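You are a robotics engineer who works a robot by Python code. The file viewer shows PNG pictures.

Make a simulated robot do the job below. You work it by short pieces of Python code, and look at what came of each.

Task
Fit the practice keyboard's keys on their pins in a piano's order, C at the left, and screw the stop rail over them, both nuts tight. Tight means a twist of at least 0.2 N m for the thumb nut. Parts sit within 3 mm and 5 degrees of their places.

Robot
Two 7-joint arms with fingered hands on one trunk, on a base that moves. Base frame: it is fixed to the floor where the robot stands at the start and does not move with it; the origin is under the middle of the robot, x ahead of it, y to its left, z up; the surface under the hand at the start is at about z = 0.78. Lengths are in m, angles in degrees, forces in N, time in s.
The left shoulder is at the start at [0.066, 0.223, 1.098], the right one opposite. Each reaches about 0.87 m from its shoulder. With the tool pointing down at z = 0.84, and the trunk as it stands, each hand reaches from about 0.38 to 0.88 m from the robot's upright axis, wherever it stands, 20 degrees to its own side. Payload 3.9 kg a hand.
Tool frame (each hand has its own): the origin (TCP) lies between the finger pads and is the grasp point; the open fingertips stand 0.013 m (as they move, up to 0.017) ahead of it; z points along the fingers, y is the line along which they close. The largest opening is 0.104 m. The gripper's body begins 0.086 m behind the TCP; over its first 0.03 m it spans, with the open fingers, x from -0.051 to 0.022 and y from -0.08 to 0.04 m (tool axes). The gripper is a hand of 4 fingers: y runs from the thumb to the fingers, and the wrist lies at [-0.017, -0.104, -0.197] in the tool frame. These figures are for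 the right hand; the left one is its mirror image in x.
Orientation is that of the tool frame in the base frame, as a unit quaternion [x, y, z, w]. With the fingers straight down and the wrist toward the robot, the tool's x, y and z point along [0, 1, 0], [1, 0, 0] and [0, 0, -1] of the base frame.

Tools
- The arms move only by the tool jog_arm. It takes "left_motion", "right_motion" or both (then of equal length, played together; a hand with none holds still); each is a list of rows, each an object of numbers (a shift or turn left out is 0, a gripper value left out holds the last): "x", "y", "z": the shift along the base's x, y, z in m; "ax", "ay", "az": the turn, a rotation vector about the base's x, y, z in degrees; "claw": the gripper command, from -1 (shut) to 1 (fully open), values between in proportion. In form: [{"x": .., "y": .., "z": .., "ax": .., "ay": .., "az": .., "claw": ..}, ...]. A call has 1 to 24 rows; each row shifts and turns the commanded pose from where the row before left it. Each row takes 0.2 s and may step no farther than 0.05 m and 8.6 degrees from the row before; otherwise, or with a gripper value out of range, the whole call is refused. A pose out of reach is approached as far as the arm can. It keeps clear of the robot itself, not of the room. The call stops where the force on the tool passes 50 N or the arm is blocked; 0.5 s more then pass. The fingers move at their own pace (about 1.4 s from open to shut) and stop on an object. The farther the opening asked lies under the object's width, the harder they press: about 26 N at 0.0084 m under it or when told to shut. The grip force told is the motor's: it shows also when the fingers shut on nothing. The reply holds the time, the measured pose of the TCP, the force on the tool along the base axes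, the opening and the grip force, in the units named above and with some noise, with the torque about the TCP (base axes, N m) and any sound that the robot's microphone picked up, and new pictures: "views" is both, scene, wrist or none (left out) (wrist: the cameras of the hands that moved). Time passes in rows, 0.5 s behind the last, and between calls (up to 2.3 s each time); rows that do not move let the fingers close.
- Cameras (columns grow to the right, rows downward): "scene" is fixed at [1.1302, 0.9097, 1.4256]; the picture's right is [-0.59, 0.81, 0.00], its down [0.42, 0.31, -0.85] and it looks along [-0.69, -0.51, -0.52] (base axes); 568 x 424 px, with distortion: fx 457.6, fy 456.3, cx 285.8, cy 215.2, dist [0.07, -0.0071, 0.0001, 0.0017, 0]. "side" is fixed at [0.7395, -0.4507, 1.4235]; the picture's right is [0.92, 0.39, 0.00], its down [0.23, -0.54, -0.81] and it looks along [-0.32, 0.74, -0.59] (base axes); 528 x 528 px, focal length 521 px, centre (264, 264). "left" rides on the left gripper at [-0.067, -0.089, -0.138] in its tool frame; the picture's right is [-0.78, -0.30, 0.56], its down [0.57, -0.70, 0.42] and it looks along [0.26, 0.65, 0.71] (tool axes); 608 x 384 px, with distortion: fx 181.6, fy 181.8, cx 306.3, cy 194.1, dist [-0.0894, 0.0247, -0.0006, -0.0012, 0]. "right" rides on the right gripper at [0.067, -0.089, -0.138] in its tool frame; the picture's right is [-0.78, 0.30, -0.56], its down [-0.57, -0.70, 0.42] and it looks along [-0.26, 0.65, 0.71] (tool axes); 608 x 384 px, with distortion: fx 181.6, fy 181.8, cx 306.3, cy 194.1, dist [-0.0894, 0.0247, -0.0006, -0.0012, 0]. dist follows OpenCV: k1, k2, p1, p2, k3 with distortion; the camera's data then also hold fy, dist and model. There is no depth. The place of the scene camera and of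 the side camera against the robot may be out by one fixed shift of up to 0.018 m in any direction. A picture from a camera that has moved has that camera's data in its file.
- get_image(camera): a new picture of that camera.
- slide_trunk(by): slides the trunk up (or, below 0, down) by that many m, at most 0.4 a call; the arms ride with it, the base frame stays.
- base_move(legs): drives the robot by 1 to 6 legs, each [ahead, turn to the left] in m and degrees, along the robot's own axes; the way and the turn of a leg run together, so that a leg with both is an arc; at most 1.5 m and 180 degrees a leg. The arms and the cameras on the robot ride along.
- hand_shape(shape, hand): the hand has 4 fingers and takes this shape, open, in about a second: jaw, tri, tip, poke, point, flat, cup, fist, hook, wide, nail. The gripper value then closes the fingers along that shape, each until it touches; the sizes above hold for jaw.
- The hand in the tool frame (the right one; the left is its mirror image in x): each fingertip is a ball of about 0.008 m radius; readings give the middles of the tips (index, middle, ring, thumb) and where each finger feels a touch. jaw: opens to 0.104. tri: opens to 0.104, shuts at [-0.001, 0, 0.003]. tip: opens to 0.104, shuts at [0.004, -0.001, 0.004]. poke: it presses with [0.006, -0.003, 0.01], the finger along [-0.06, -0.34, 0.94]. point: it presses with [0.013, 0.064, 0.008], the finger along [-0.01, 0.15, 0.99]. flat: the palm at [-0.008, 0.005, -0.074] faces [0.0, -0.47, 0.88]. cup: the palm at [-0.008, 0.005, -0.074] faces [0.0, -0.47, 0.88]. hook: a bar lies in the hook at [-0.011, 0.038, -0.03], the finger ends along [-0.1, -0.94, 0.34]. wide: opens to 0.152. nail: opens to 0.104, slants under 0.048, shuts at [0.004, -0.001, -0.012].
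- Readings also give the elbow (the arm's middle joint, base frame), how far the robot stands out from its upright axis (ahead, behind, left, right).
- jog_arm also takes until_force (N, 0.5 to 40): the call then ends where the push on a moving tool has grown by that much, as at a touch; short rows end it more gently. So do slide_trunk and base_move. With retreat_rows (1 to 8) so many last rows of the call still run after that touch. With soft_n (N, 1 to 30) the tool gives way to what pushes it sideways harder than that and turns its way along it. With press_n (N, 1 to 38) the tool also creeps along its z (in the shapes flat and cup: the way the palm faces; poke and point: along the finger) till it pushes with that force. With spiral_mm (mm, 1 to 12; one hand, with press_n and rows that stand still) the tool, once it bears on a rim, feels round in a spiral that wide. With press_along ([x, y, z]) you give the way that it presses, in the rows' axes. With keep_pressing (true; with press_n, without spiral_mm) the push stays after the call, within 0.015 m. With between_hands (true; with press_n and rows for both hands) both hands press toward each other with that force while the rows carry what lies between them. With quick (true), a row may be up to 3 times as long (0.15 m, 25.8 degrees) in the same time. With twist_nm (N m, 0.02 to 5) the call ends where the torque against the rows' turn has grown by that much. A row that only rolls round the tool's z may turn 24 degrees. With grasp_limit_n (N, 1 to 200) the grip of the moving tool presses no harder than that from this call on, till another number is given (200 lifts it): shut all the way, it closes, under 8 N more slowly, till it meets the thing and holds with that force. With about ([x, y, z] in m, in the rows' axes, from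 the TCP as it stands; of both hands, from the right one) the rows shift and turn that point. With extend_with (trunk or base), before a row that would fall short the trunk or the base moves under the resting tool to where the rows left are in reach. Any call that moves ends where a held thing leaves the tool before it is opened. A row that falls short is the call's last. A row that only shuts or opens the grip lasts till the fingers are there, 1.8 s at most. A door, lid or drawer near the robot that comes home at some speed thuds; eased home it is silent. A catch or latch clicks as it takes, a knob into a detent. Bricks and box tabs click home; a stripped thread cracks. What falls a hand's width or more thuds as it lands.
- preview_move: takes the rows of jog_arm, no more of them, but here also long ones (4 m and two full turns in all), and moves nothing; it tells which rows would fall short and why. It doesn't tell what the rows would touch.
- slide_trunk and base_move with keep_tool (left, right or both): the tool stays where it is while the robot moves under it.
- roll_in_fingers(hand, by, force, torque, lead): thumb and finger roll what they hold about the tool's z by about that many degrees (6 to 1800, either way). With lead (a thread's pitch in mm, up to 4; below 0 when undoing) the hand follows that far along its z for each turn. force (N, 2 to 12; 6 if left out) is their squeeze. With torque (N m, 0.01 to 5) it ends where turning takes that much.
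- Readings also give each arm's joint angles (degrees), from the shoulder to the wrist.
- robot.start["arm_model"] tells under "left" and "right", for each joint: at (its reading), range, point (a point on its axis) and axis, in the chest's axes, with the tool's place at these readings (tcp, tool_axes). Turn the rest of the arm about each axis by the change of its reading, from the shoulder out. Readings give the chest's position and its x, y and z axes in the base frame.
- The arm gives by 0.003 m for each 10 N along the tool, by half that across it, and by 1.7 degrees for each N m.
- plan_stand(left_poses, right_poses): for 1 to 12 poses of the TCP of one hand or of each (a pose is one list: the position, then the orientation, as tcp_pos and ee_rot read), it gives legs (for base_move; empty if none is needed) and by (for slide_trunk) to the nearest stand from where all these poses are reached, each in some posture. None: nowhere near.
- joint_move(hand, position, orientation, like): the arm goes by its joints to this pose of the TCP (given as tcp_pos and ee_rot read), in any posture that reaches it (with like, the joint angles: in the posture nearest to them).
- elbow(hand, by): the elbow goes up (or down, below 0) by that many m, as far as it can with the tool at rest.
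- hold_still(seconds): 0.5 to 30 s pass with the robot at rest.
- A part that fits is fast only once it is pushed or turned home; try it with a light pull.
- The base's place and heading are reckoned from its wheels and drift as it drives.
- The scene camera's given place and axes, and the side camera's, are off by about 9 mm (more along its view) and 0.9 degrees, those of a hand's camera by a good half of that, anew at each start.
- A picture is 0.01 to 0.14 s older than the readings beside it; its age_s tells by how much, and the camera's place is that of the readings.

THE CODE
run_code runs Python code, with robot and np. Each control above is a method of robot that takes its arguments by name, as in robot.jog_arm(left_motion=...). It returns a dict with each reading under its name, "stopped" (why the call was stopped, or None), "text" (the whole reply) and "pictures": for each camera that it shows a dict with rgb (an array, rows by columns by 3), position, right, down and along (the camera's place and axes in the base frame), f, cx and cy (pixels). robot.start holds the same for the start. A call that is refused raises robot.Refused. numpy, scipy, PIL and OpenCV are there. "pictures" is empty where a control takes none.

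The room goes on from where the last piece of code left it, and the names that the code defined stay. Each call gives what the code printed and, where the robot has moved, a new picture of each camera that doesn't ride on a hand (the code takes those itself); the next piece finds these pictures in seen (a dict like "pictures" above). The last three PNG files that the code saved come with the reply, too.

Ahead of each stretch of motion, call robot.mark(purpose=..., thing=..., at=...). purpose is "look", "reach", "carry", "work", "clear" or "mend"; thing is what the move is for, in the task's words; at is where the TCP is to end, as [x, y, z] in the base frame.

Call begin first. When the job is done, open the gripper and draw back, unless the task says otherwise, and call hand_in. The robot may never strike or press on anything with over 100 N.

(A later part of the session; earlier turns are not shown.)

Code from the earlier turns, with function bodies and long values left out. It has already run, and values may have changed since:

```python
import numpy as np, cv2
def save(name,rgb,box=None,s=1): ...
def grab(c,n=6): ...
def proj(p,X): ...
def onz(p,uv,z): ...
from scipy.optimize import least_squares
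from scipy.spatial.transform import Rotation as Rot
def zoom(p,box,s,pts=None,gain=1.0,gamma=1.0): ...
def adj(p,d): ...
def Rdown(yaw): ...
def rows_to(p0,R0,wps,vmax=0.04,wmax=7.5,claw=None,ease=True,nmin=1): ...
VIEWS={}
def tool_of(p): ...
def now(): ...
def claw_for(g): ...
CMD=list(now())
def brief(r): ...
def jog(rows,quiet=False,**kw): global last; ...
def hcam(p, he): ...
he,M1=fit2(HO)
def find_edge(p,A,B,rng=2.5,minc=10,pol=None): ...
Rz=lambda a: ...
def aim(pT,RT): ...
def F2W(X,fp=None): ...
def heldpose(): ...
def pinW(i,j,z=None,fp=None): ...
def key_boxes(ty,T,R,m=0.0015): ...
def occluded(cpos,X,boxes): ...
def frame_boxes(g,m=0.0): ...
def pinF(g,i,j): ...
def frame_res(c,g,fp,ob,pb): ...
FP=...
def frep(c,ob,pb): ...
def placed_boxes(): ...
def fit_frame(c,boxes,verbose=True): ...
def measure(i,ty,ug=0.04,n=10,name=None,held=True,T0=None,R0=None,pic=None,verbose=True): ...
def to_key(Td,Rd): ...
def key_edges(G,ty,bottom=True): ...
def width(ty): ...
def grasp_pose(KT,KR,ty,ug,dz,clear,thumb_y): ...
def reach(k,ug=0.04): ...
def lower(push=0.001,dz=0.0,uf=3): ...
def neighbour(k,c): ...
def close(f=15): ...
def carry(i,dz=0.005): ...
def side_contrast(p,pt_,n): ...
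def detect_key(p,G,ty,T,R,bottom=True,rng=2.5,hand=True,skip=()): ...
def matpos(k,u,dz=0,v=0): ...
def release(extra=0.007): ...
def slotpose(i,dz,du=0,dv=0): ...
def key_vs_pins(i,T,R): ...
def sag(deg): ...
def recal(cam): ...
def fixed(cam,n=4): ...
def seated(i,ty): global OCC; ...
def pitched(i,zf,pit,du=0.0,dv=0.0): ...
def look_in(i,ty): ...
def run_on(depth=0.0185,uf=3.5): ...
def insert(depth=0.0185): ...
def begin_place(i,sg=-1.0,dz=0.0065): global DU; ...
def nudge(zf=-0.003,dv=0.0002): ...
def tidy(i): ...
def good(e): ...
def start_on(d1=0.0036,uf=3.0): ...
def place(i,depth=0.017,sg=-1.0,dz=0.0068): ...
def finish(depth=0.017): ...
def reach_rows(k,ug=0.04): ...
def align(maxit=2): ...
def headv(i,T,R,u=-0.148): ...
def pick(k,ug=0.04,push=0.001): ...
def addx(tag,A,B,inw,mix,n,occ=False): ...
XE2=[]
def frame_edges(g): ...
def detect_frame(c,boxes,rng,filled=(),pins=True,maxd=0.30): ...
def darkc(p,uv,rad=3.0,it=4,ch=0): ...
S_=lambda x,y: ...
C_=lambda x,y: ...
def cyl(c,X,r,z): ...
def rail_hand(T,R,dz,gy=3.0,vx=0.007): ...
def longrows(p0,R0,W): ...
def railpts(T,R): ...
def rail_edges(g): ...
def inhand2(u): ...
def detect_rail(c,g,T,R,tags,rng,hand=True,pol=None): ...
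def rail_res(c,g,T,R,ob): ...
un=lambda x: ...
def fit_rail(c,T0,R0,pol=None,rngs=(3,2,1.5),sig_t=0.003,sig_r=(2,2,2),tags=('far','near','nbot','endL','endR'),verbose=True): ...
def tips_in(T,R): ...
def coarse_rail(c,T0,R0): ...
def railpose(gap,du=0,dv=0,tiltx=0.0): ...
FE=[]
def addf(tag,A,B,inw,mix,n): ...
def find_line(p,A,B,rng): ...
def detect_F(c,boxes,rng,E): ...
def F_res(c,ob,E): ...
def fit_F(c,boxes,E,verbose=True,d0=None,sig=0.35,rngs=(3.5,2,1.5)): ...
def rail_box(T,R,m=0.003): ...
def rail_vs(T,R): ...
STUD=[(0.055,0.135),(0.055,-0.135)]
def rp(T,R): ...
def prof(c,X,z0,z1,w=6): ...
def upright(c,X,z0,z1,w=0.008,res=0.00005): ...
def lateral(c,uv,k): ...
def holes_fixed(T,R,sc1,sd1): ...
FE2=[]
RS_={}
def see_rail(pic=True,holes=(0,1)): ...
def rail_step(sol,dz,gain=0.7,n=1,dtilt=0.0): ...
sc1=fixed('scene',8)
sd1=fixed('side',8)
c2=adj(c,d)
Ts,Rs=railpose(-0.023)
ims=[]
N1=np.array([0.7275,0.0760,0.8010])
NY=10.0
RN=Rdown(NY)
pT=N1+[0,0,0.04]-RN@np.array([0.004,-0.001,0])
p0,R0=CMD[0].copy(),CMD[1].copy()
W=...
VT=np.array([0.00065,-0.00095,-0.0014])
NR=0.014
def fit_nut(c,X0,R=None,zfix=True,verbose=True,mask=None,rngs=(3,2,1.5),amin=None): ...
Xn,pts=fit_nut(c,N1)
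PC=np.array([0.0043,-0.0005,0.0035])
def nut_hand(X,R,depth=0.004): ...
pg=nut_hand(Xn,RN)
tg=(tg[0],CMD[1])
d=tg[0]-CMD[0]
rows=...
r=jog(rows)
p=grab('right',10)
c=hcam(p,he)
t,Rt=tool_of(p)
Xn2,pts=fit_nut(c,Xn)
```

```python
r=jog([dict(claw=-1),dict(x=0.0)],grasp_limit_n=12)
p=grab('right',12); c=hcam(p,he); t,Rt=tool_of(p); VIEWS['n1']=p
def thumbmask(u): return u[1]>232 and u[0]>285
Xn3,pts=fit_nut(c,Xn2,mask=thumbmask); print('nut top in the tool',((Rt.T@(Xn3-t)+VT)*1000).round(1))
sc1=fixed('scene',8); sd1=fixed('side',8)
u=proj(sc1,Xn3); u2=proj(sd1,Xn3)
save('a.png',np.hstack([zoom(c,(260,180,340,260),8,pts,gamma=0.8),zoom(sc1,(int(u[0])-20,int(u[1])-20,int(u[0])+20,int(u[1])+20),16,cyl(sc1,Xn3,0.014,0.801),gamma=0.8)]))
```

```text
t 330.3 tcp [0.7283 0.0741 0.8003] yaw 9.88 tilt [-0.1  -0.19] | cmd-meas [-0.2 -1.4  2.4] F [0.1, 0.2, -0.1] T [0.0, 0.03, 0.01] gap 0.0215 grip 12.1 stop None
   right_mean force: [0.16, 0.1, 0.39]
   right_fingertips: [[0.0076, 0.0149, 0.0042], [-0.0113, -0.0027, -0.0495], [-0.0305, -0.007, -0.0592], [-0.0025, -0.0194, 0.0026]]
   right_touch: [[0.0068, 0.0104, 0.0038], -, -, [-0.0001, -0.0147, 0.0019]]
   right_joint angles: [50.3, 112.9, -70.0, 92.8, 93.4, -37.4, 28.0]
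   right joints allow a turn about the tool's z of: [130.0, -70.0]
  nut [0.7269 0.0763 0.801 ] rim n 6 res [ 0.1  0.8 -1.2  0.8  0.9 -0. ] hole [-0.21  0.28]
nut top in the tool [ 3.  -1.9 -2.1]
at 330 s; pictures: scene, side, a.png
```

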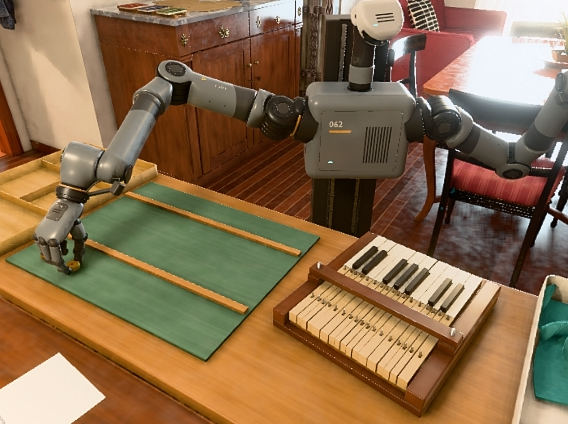

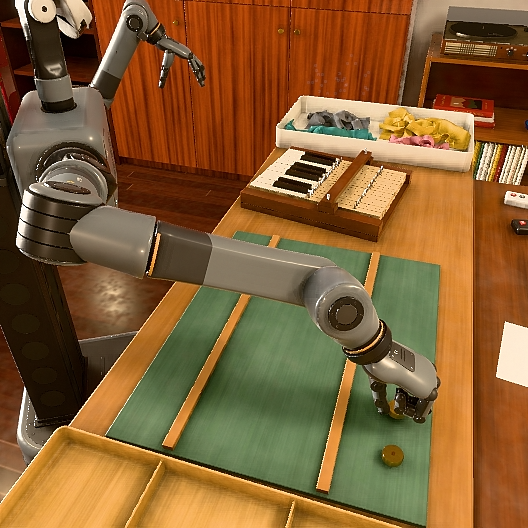

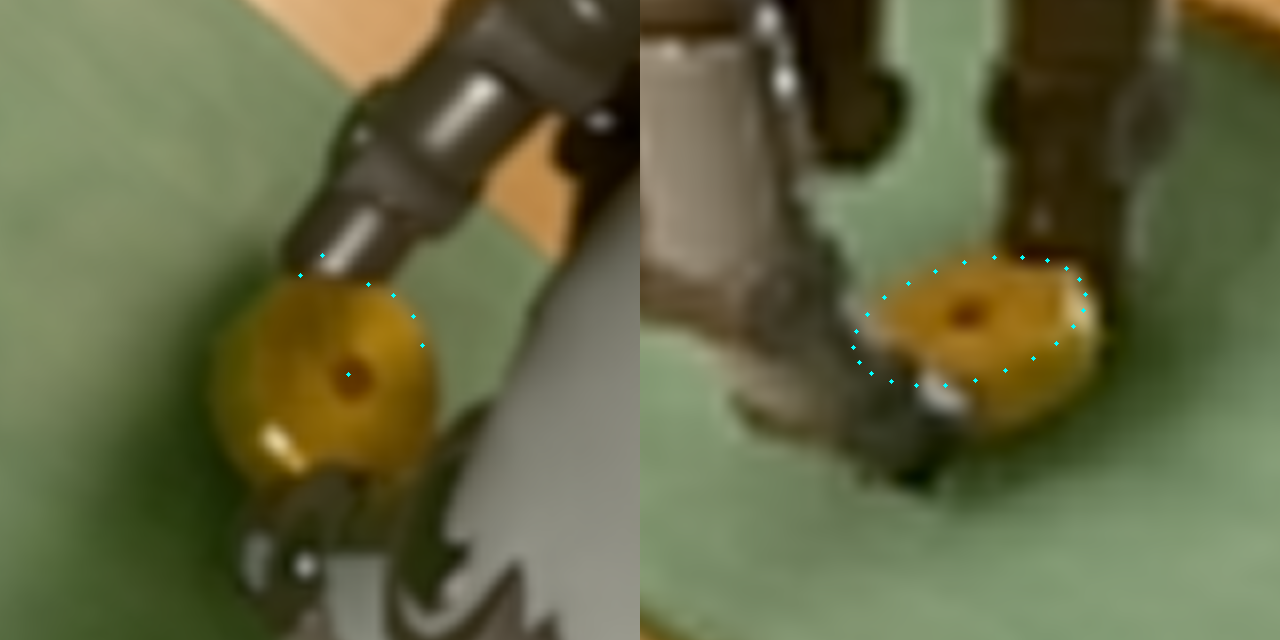

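```python
NS=np.array([0.0031,-0.0020,-0.0020])-VT; NH=0.0145; ZS=0.8615
def over_stud(k,gap,R): return F2W([*STUD[k],ZS+gap+NH])-R@NS
RS1=Rdown(85.0); pe=over_stud(1,0.014,RS1)+[0,0,0.001]
robot.mark(purpose='carry',thing='first thumb nut to the right stud',at=[float(v) for v in pe-[0,0,0.016]])
p0,R0=CMD[0].copy(),CMD[1].copy()
W=[(p0+[0,0.001,0.022],R0),(np.array([0.68,0.17,0.875]),Rdown(25)),(np.array([0.53,0.44,0.91]),Rdown(72)),(pe+[0.004,-0.012,0.012],RS1),(pe,RS1)]
rows=[dict(z=0.005)]+rows_to(p0+[0,0,0.005],R0,W,vmax=0.036)+[dict(x=0.0)]; print(len(rows))
print(robot.preview_move(right_motion=rows)['text'][:60])
r=jog(rows)
p=grab('right',12); c=hcam(p,he); t,Rt=tool_of(p); VIEWS['n2']=p
Xh=t+Rt@NS; X=F2W([*STUD[1],ZS])
save('a.png',zoom(c,(180,120,420,330),6,np.vstack([proj(c,Xh[None]),cyl(c,X,0.003,ZS)[::2]]),gamma=0.8))
```

```text
19
every row is in reach
right fingertips at the last pose, as 
t 334.6 tcp [0.4813 0.5411 0.8877] yaw 84.90 tilt [ 0.02 -0.27] | cmd-meas [-0.   1.9  2.7] F [0.2, -0.7, -0.7] T [0.0, -0.03, -0.02] gap 0.0211 grip 12.2 stop None
   right_fingertips: [[0.0076, 0.0149, 0.0042], [-0.0113, -0.0021, -0.057], [-0.0298, -0.005, -0.0653], [0.001, -0.0216, 0.0028]]
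   right_touch: [[0.0069, 0.0109, 0.004], -, -, [0.0027, -0.0153, 0.0031]]
   right_joint angles: [75.8, 76.2, -58.2, 113.0, 97.1, -60.0, 6.5]
   right joints allow a turn about the tool's z of: [190.0, -160.0]
at 335 s; pictures: scene, side, a.png
```

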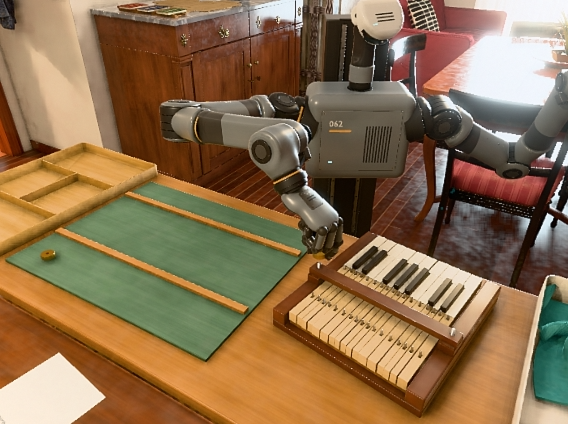

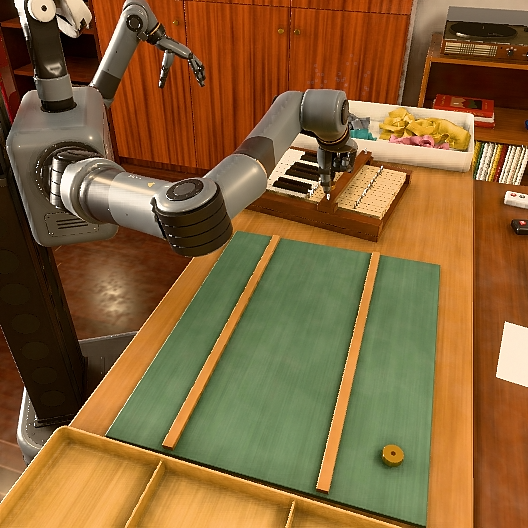

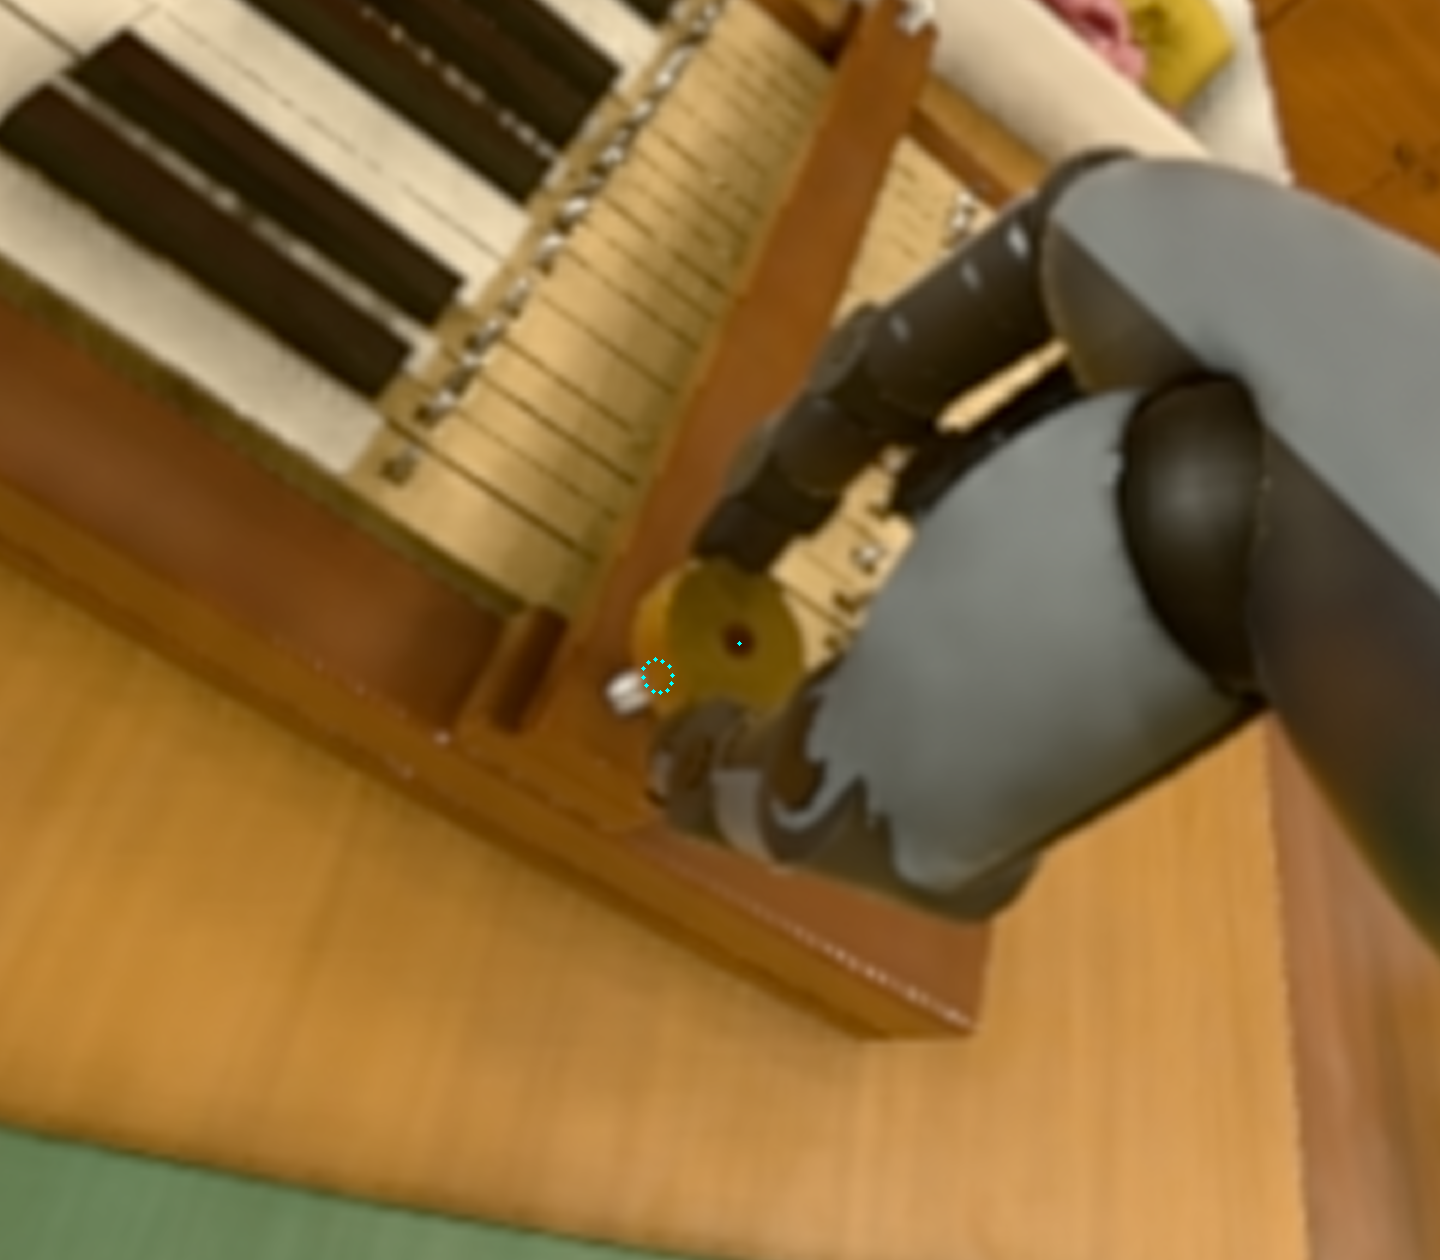

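```python
FE3=[e for e in FE if e[0] in('gap','plate','oL')]+[(t_,A,B,inw,mix) for t_,A,B,inw,mix,_ in XE2 if t_ in('kF','kL','cB','cF','kR')]
FE3=[e for e in FE3 if not(e[0]=='gap' and e[1][0]>0.02)]
RBOX=rail_box(*railpose(-0.0235),0.002)
def see_nut(k,E=FE3,z0=0.845,z1=0.895,pic='a.png',verbose=True):
    p=grab('right',12); c=hcam(p,he); t,Rt=tool_of(p); sc1=fixed('scene',8); sd1=fixed('side',8)
    d,fo=fit_F(c,RBOX,E,verbose=verbose); c2=adj(c,d); Rd=Rot.from_rotvec(d[3:]).as_matrix()
    Xh=c2['position']+Rd@(t+Rt@NS-c['position']); X=F2W([*STUD[k],ZS])
    uh=darkc(c2,proj(c2,Xh),4.5); l,n,z=lateral(c2,uh,k)
    e=Rz(FP[2]).T@(Xh-X)*1000-[0,0,NH*1000]
    print('  by the grip: nut-stud (u,v,gap)',e.round(2),'| hole seen',(uh-proj(c2,Xh)).round(2),'px; lateral',round(l,2),n.round(2),'z',round(z,4))
    ims=[]
    for nm,cc in [('hand',c2),('scene',sc1),('side',sd1)]:
        im,n=upright(cc,X,z0,z1,0.018,0.00007); 
        for x in(-0.014,0.014):
            for y in range(0,im.shape[0],20): cv2.circle(im,(int((x+0.018)/0.00007),y),1,(0,255,255),-1)
        cv2.putText(im,nm+' %s'%(Rz(FP[2]).T@n)[:2].round(2),(5,20),0,0.6,(0,0,255),2); ims.append(im)
    save(pic,np.hstack(ims)); RS_.update(c=c2,fo=fo,e=e,Xh=Xh,sc=sc1,sd=sd1); return e
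e=see_nut(1)
save('b.png',zoom(RS_['c'],(60,40,440,384),3.5,[o[2] for o in RS_['fo']],gamma=0.8))
```

```text
frame n 45 corr [-0.79 -0.49  0.47] [ 0.06 -0.13  0.04] sd [1.12 0.53 0.65] [0.1  0.18 0.1 ] {'oL': (2, -0.32), 'plate': (6, -0.23), 'gap': (16, 0.03), 'cB': (1, 0.23), 'kF': (14, 0.03), 'kL': (3, -0.1), 'cF': (3, -0.04)}
  by the grip: nut-stud (u,v,gap) [-0.35 -2.26 12.99] | hole seen [-0.24 -0.59] px; lateral 0.47 [ 0.81 -0.59] z 0.8865
at 335 s; pictures: a.png, b.png
```

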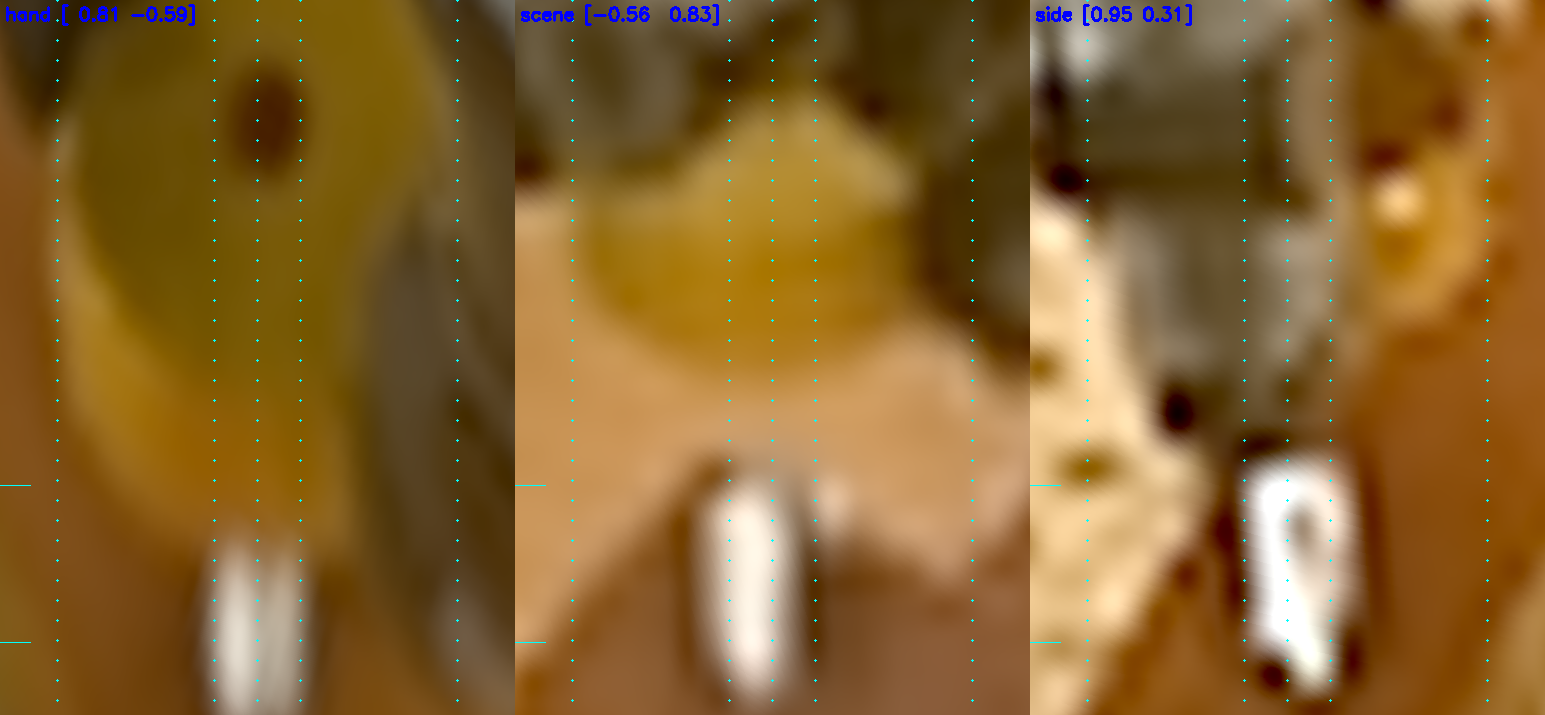

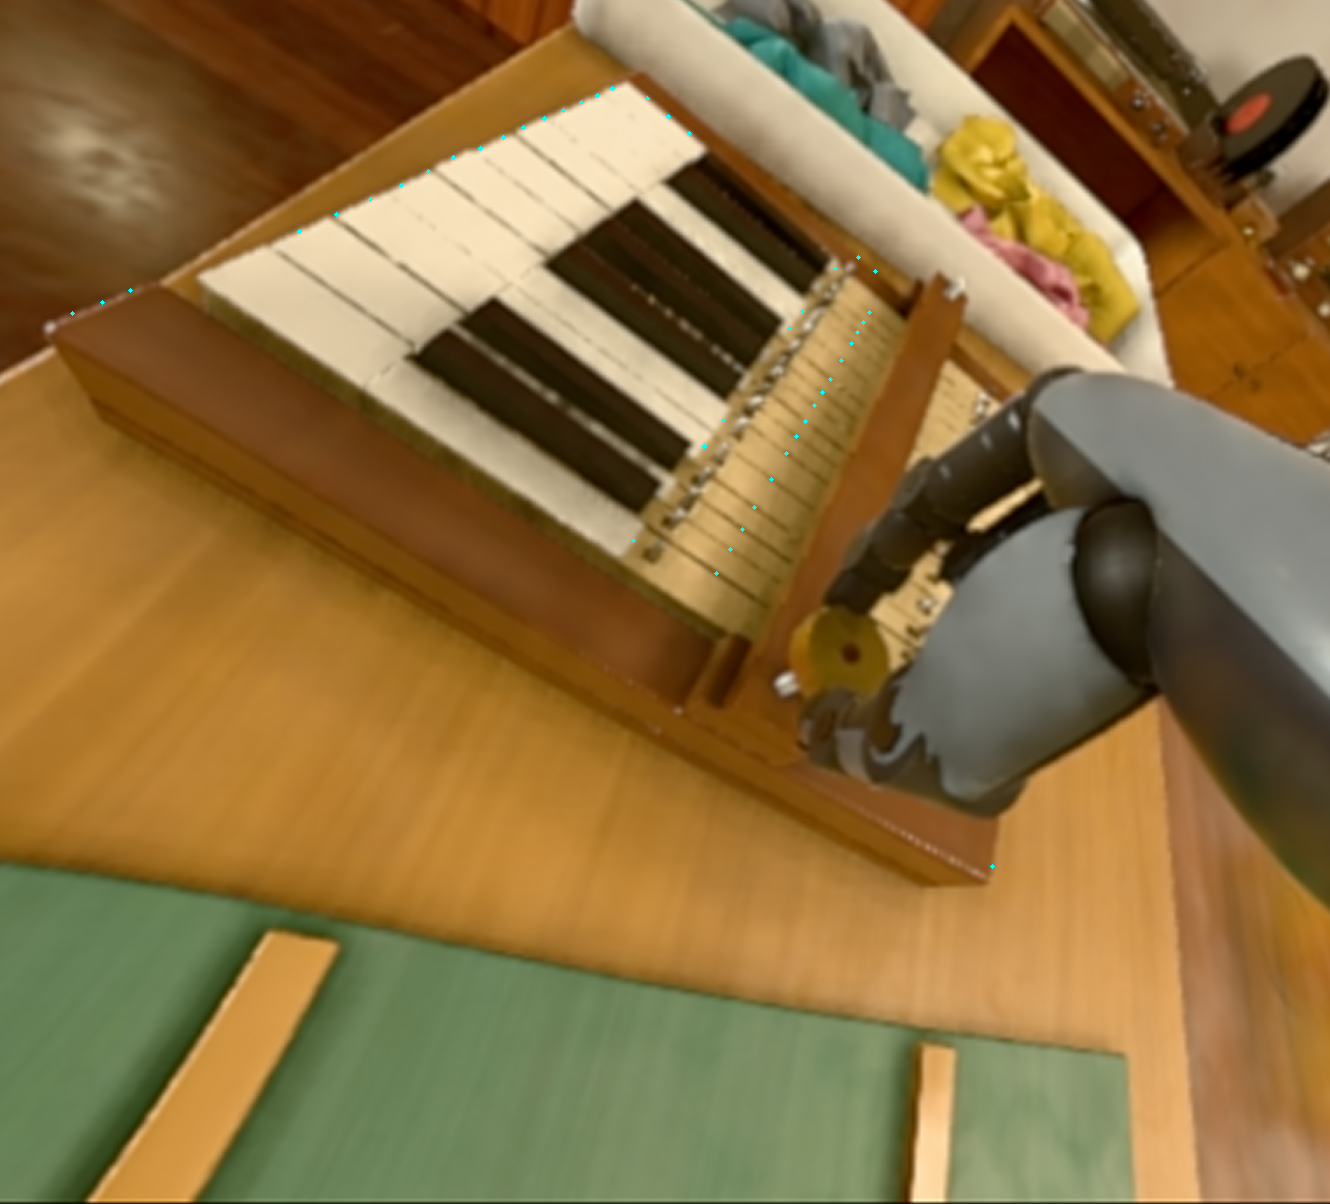

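```python
c2=RS_['c']; FE4=[]
for i,tag,uv,n in RS_['fo']:
    _,A,B,inw,mix=FE3[i]; Xf=Rz(FP[2]).T@(onz(c2,uv,A[2])-F2W((A+B)/2)); k=0 if abs((B-A)[1])>abs((B-A)[0]) else 1
    s=np.zeros(3); s[k]=Xf[k]; FE4.append((tag,A+s,B+s,inw,mix))
r=jog([dict(y=0.0004,z=-0.004),dict(z=-0.004),dict(z=-0.002),dict(x=0.0)],until_force=2.5)
e=see_nut(1,FE4)
```

```text
t 335.6 tcp [0.4824 0.543  0.8777] yaw 84.91 tilt [ 0.12 -0.24] | cmd-meas [-1.1  0.5  2.7] F [0.3, -0.1, 0.3] T [-0.01, -0.02, -0.02] gap 0.0208 grip 11.6 stop None
   right_fingertips: [[0.0076, 0.0165, 0.0046], [-0.0113, -0.0021, -0.057], [-0.0298, -0.005, -0.0653], [-0.0006, -0.0201, 0.0025]]
   right_touch: [[0.0067, 0.0117, 0.0041], -, -, [0.0012, -0.0138, 0.0021]]
   right_joint angles: [75.4, 76.2, -59.7, 113.6, 96.1, -58.3, 6.7]
   right joints allow a turn about the tool's z of: [190.0, -160.0]
  frame n 41 corr [-1.78 -0.9   0.96] [-0.04 -0.09 -0.01] sd [0.72 0.49 0.5 ] [0.08 0.14 0.08] {'oL': (1, -0.04), 'plate': (6, -0.05), 'gap': (13, 0.01), 'cB': (1, 0.24), 'kF': (14, 0.01), 'kL': (3, -0.01), 'cF': (3, -0.04)}
  by the grip: nut-stud (u,v,gap) [-0.34 -1.11  3.3 ] | hole seen [ 0.37 -0.5 ] px; lateral 0.12 [ 0.8  -0.59] z 0.8788
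at 336 s; pictures: scene, side, a.png
```

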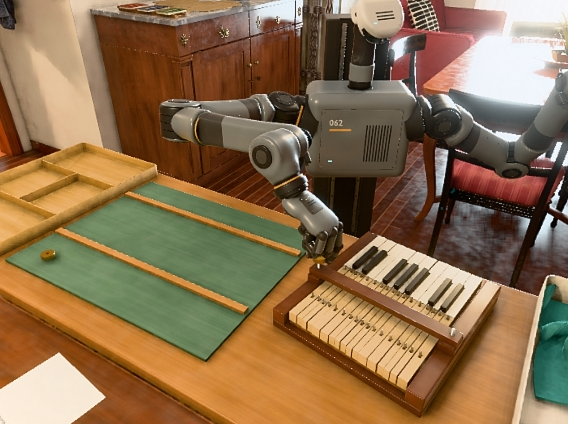

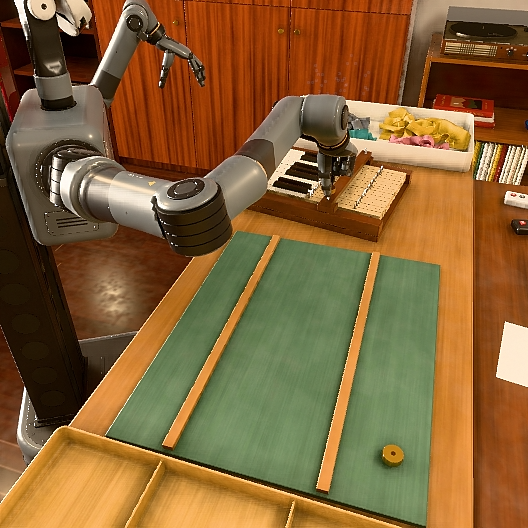

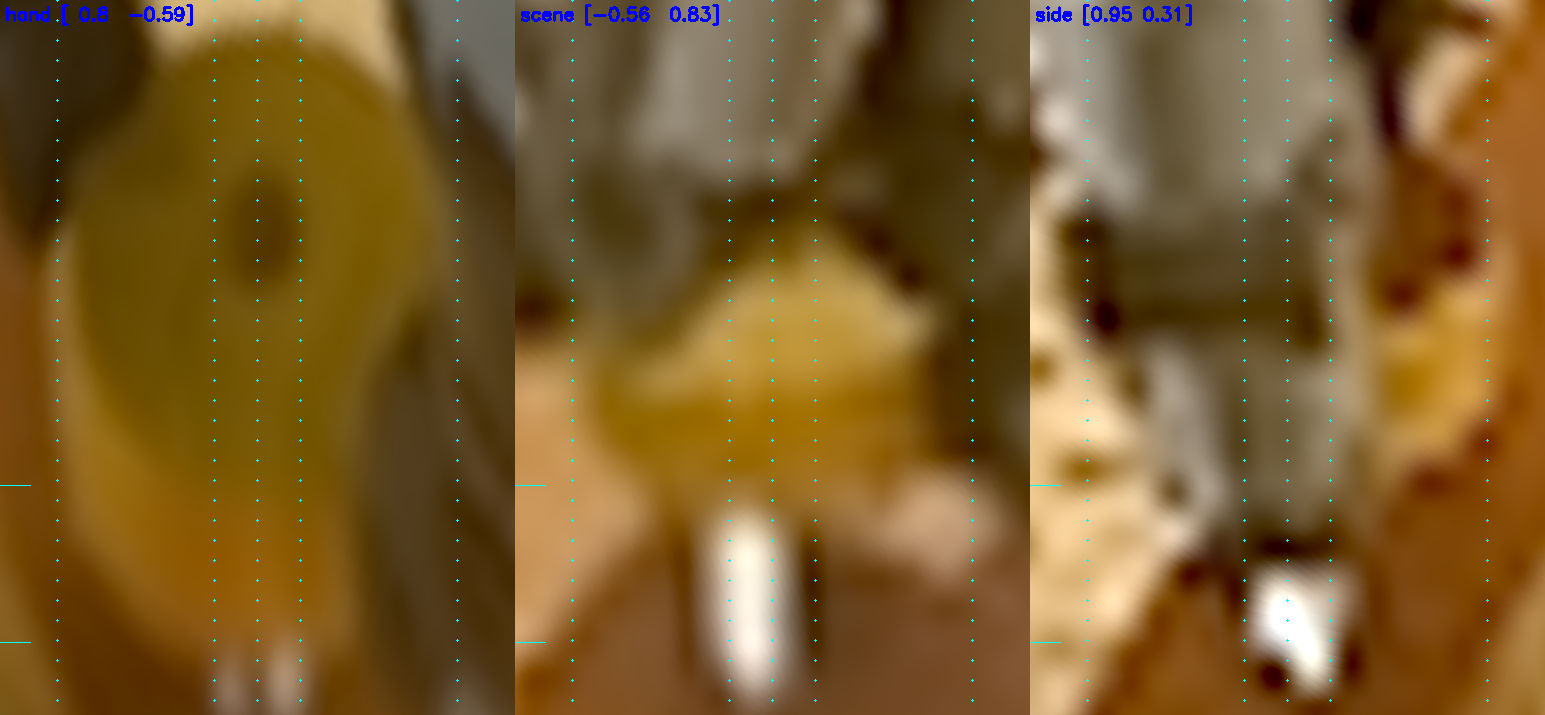

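```python
r=jog([dict(z=-0.0015)]*2+[dict(z=-0.001)]*7+[dict(x=0.0)],until_force=2.5)
e=see_nut(1,FE4)
```

```text
t 338.1 tcp [0.4815 0.5426 0.8688] yaw 84.89 tilt [ 0.08 -0.24] | cmd-meas [-0.3  0.9  1.6] F [-0.4, -0.1, -1.4] T [0.02, 0.01, -0.04] gap 0.021 grip 11.9 stop None
   right_fingertips: [[0.0076, 0.0165, 0.0046], [-0.0113, -0.0021, -0.057], [-0.0298, -0.005, -0.0653], [-0.001, -0.0203, 0.003]]
   right_touch: [[0.0073, 0.0107, 0.0045], -, -, [0.0014, -0.0156, 0.0029]]
   right_joint angles: [74.4, 76.0, -60.2, 113.8, 95.0, -57.3, 6.9]
   right joints allow a turn about the tool's z of: [190.0, -160.0]
  frame n 40 corr [-0.42 -0.47 -0.43] [ 0.   -0.08  0.04] sd [0.63 0.45 0.37] [0.08 0.12 0.08] {'plate': (6, -0.04), 'gap': (13, 0.02), 'cB': (1, 0.13), 'kF': (14, 0.02), 'kL': (3, -0.02), 'cF': (3, 0.05)}
  by the grip: nut-stud (u,v,gap) [ 0.04 -0.92 -6.91] | hole seen [-1.8 -1.6] px; lateral -1.54 [ 0.81 -0.59] z 0.8668
at 338 s; pictures: scene, side, a.png
```

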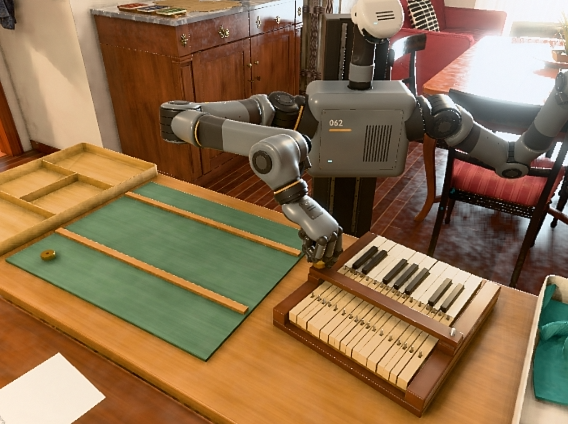

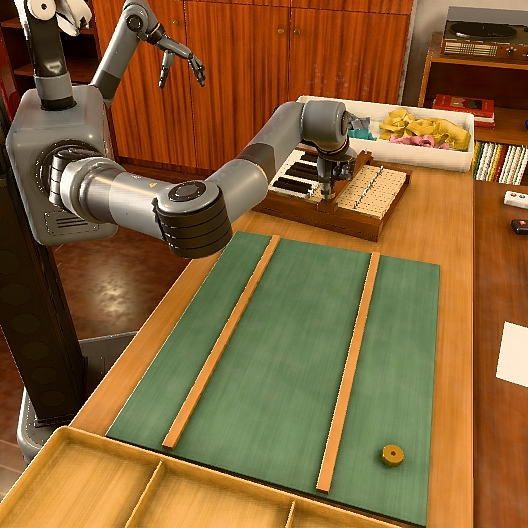

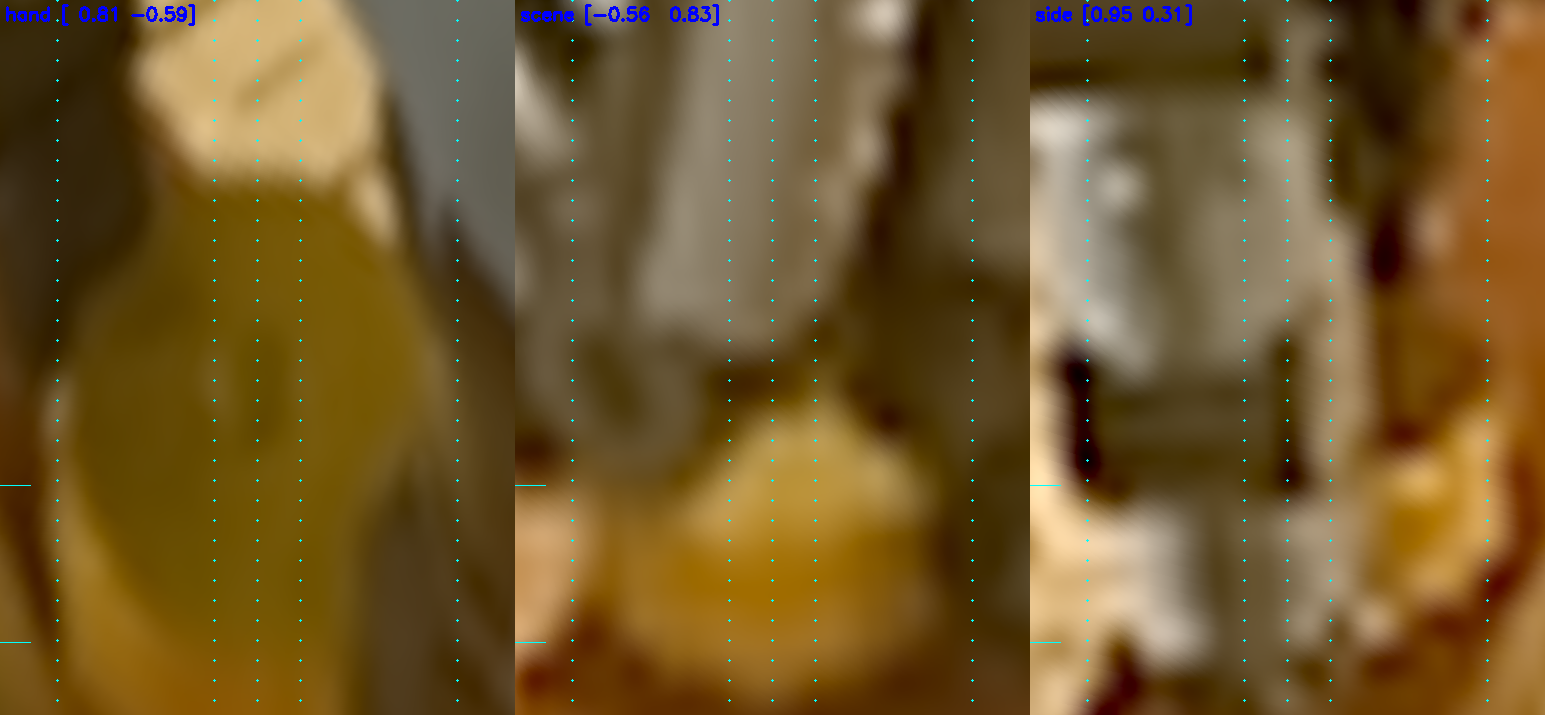

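```python
r=jog([dict(z=-0.0008)]*8+[dict(x=0.0),dict(x=0.0)],until_force=2.5)
e=see_nut(1,FE4,z0=0.835,z1=0.885)
save('b.png',np.hstack([zoom(RS_['c'],(260,180,340,260),8,gamma=0.7),zoom(RS_['sc'],(300,245,340,285),16,gamma=0.7)]))
```

```text
t 339.5 tcp [0.4815 0.5427 0.8684] yaw 84.86 tilt [ 0.1  -0.28] | cmd-meas [0. 0. 0.] F [-0.4, -0.9, 0.4] T [0.04, 0.03, 0.0] gap 0.021 grip 11.9 stop stopped in row 5 (right hand): the force on the tool changed by as much as was asked; the commanded pose now lies on the row's line, as far along as the tool got
   right_fingertips: [[0.0076, 0.0165, 0.0046], [-0.0113, -0.0021, -0.057], [-0.0298, -0.005, -0.0653], [-0.001, -0.0203, 0.003]]
   right_touch: [[0.0073, 0.0109, 0.0046], -, -, [0.0014, -0.0146, 0.0028]]
   right_joint angles: [74.3, 76.0, -60.2, 113.8, 94.9, -57.3, 6.9]
   right joints allow a turn about the tool's z of: [190.0, -160.0]
   stopped in row 5 (right hand): the force on the tool changed by as much as was asked; the commanded pose now lies on the row's line, as far along as the tool got
  frame n 41 corr [-0.39 -0.52 -0.48] [ 0.01 -0.08  0.04] sd [0.63 0.45 0.38] [0.08 0.12 0.08] {'plate': (6, -0.03), 'gap': (14, 0.0), 'cB': (1, 0.14), 'kF': (14, -0.02), 'kL': (3, -0.02), 'cF': (3, 0.05)}
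  by the grip: nut-stud (u,v,gap) [ 0.01 -0.84 -7.37] | hole seen [-1.08 -1.05] px; lateral -0.84 [ 0.8  -0.59] z 0.867
at 339 s; pictures: scene, side, a.png, b.png
```

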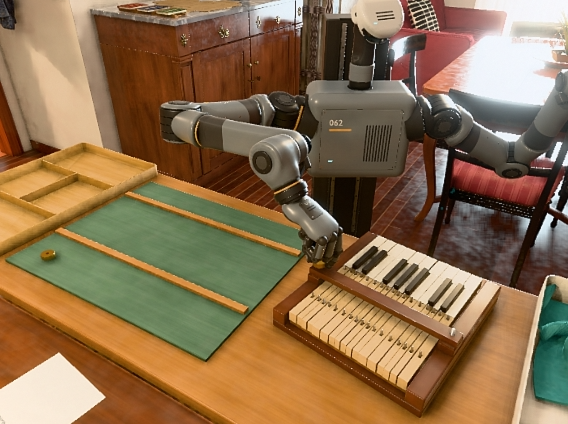

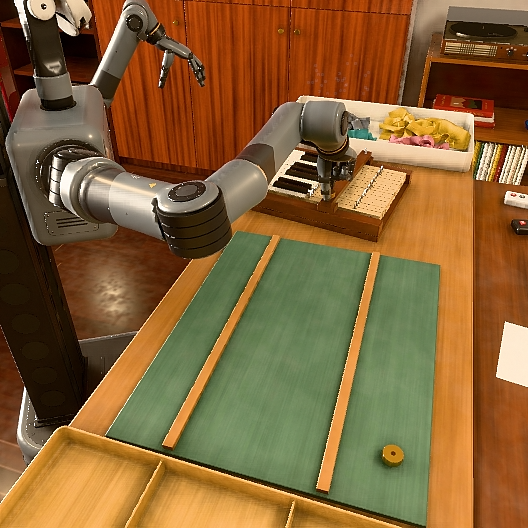

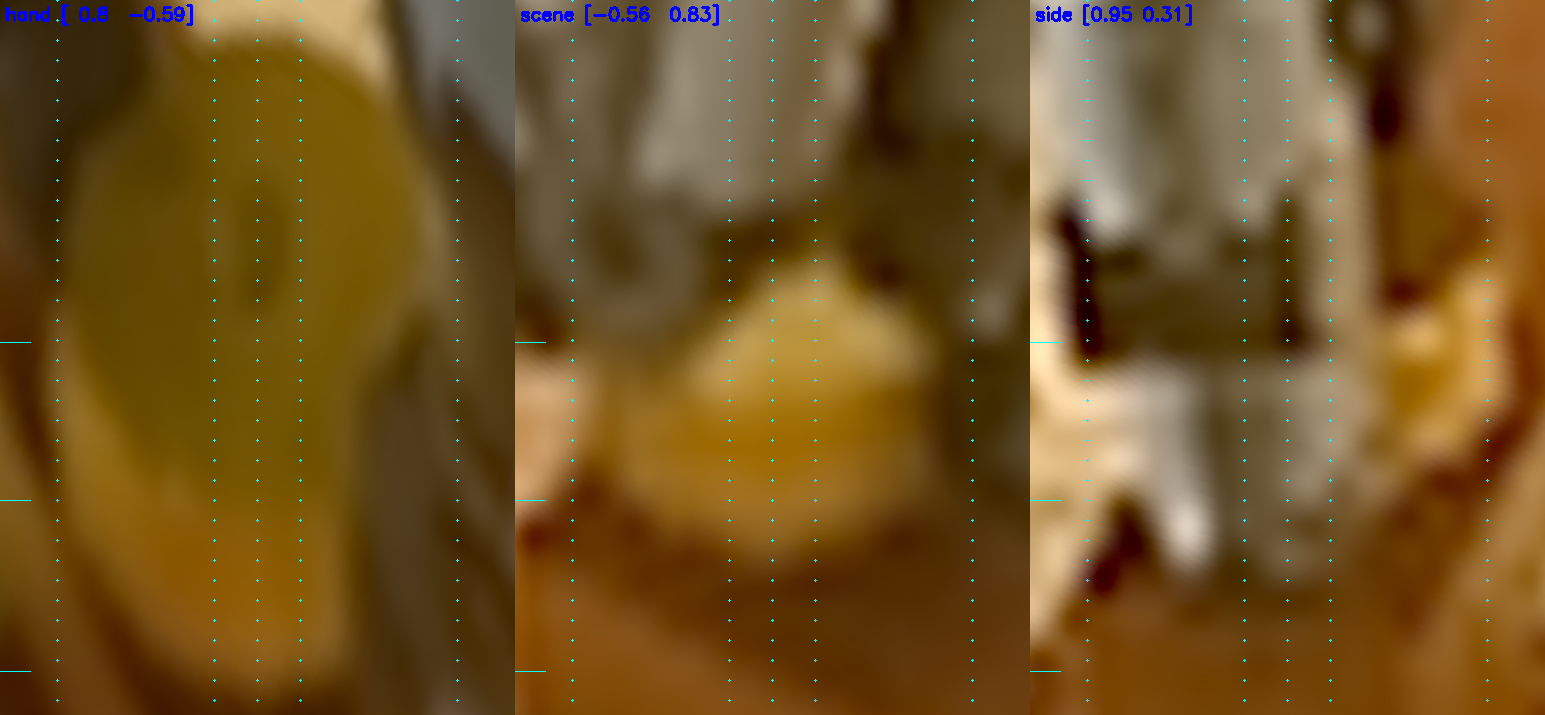

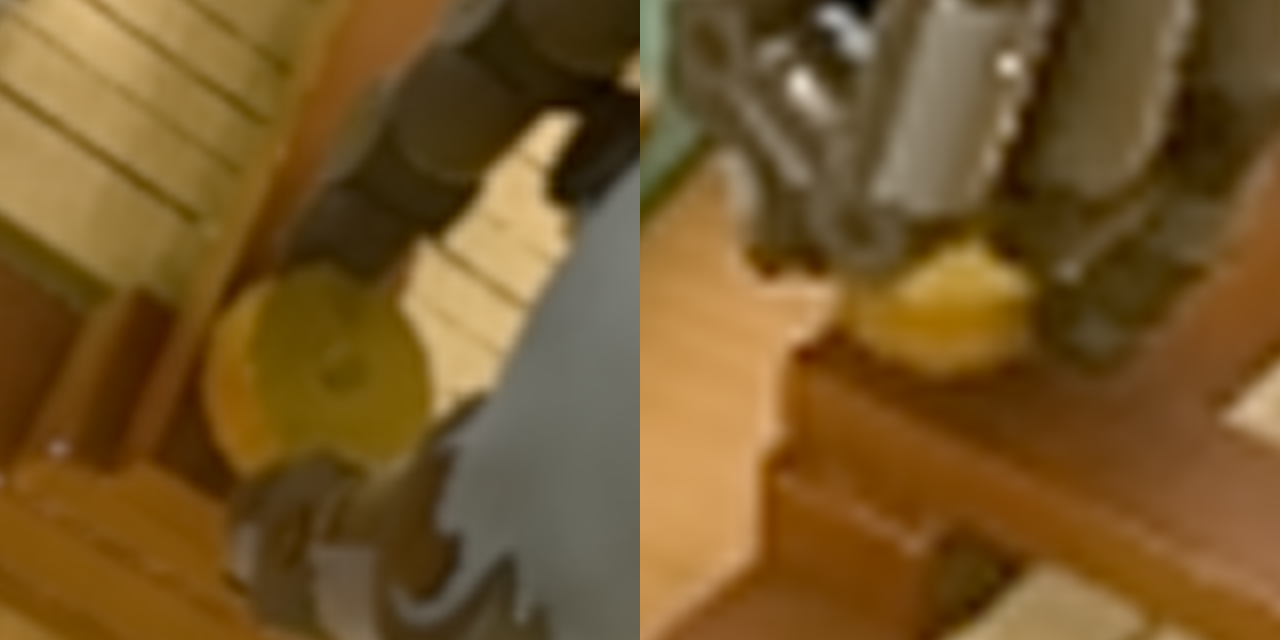

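```python
robot.mark(purpose='work',thing='screw the right thumb nut down',at=[float(v) for v in now()[0]-[0,0,0.004]])
def nut_height(k,tag=''):
    sc1=fixed('scene',10); sd1=fixed('side',10); p=grab('right',10); c=hcam(p,he); X=F2W([*STUD[k],ZS]); ims=[]
    for cc in (c,sc1,sd1): ims.append(upright(cc,X,0.835,0.885,0.018,0.0001)[0])
    return np.hstack(ims)
im0=nut_height(1)
r=robot.roll_in_fingers(hand='right',by=540,lead=1.0,torque=0.3); last=r; CMD[:]=list(now()); brief(r)
im1=nut_height(1); save('a.png',np.vstack([im0,im1]))
```

```text
t 402.1 tcp [0.4824 0.5427 0.8676] yaw -27.33 tilt [ 0.66 -0.6 ] | cmd-meas [0. 0. 0.] F [0.1, 0.2, -0.6] T [-0.01, 0.01, 0.04] gap 0.0298 grip 0.1 stop None
   right_mean force: [-0.39, -0.13, 0.59]
   right_fingertips: [[0.009, 0.0205, 0.0036], [-0.0117, -0.0032, -0.0455], [-0.0297, -0.0068, -0.054], [0.0005, -0.0226, 0.0036]]
   right_joint angles: [119.1, 53.0, -108.4, 108.8, 90.6, -91.4, 135.1]
   fingers rolled: 286.0
   strokes: 10
at 402 s; pictures: scene, side, a.png
```

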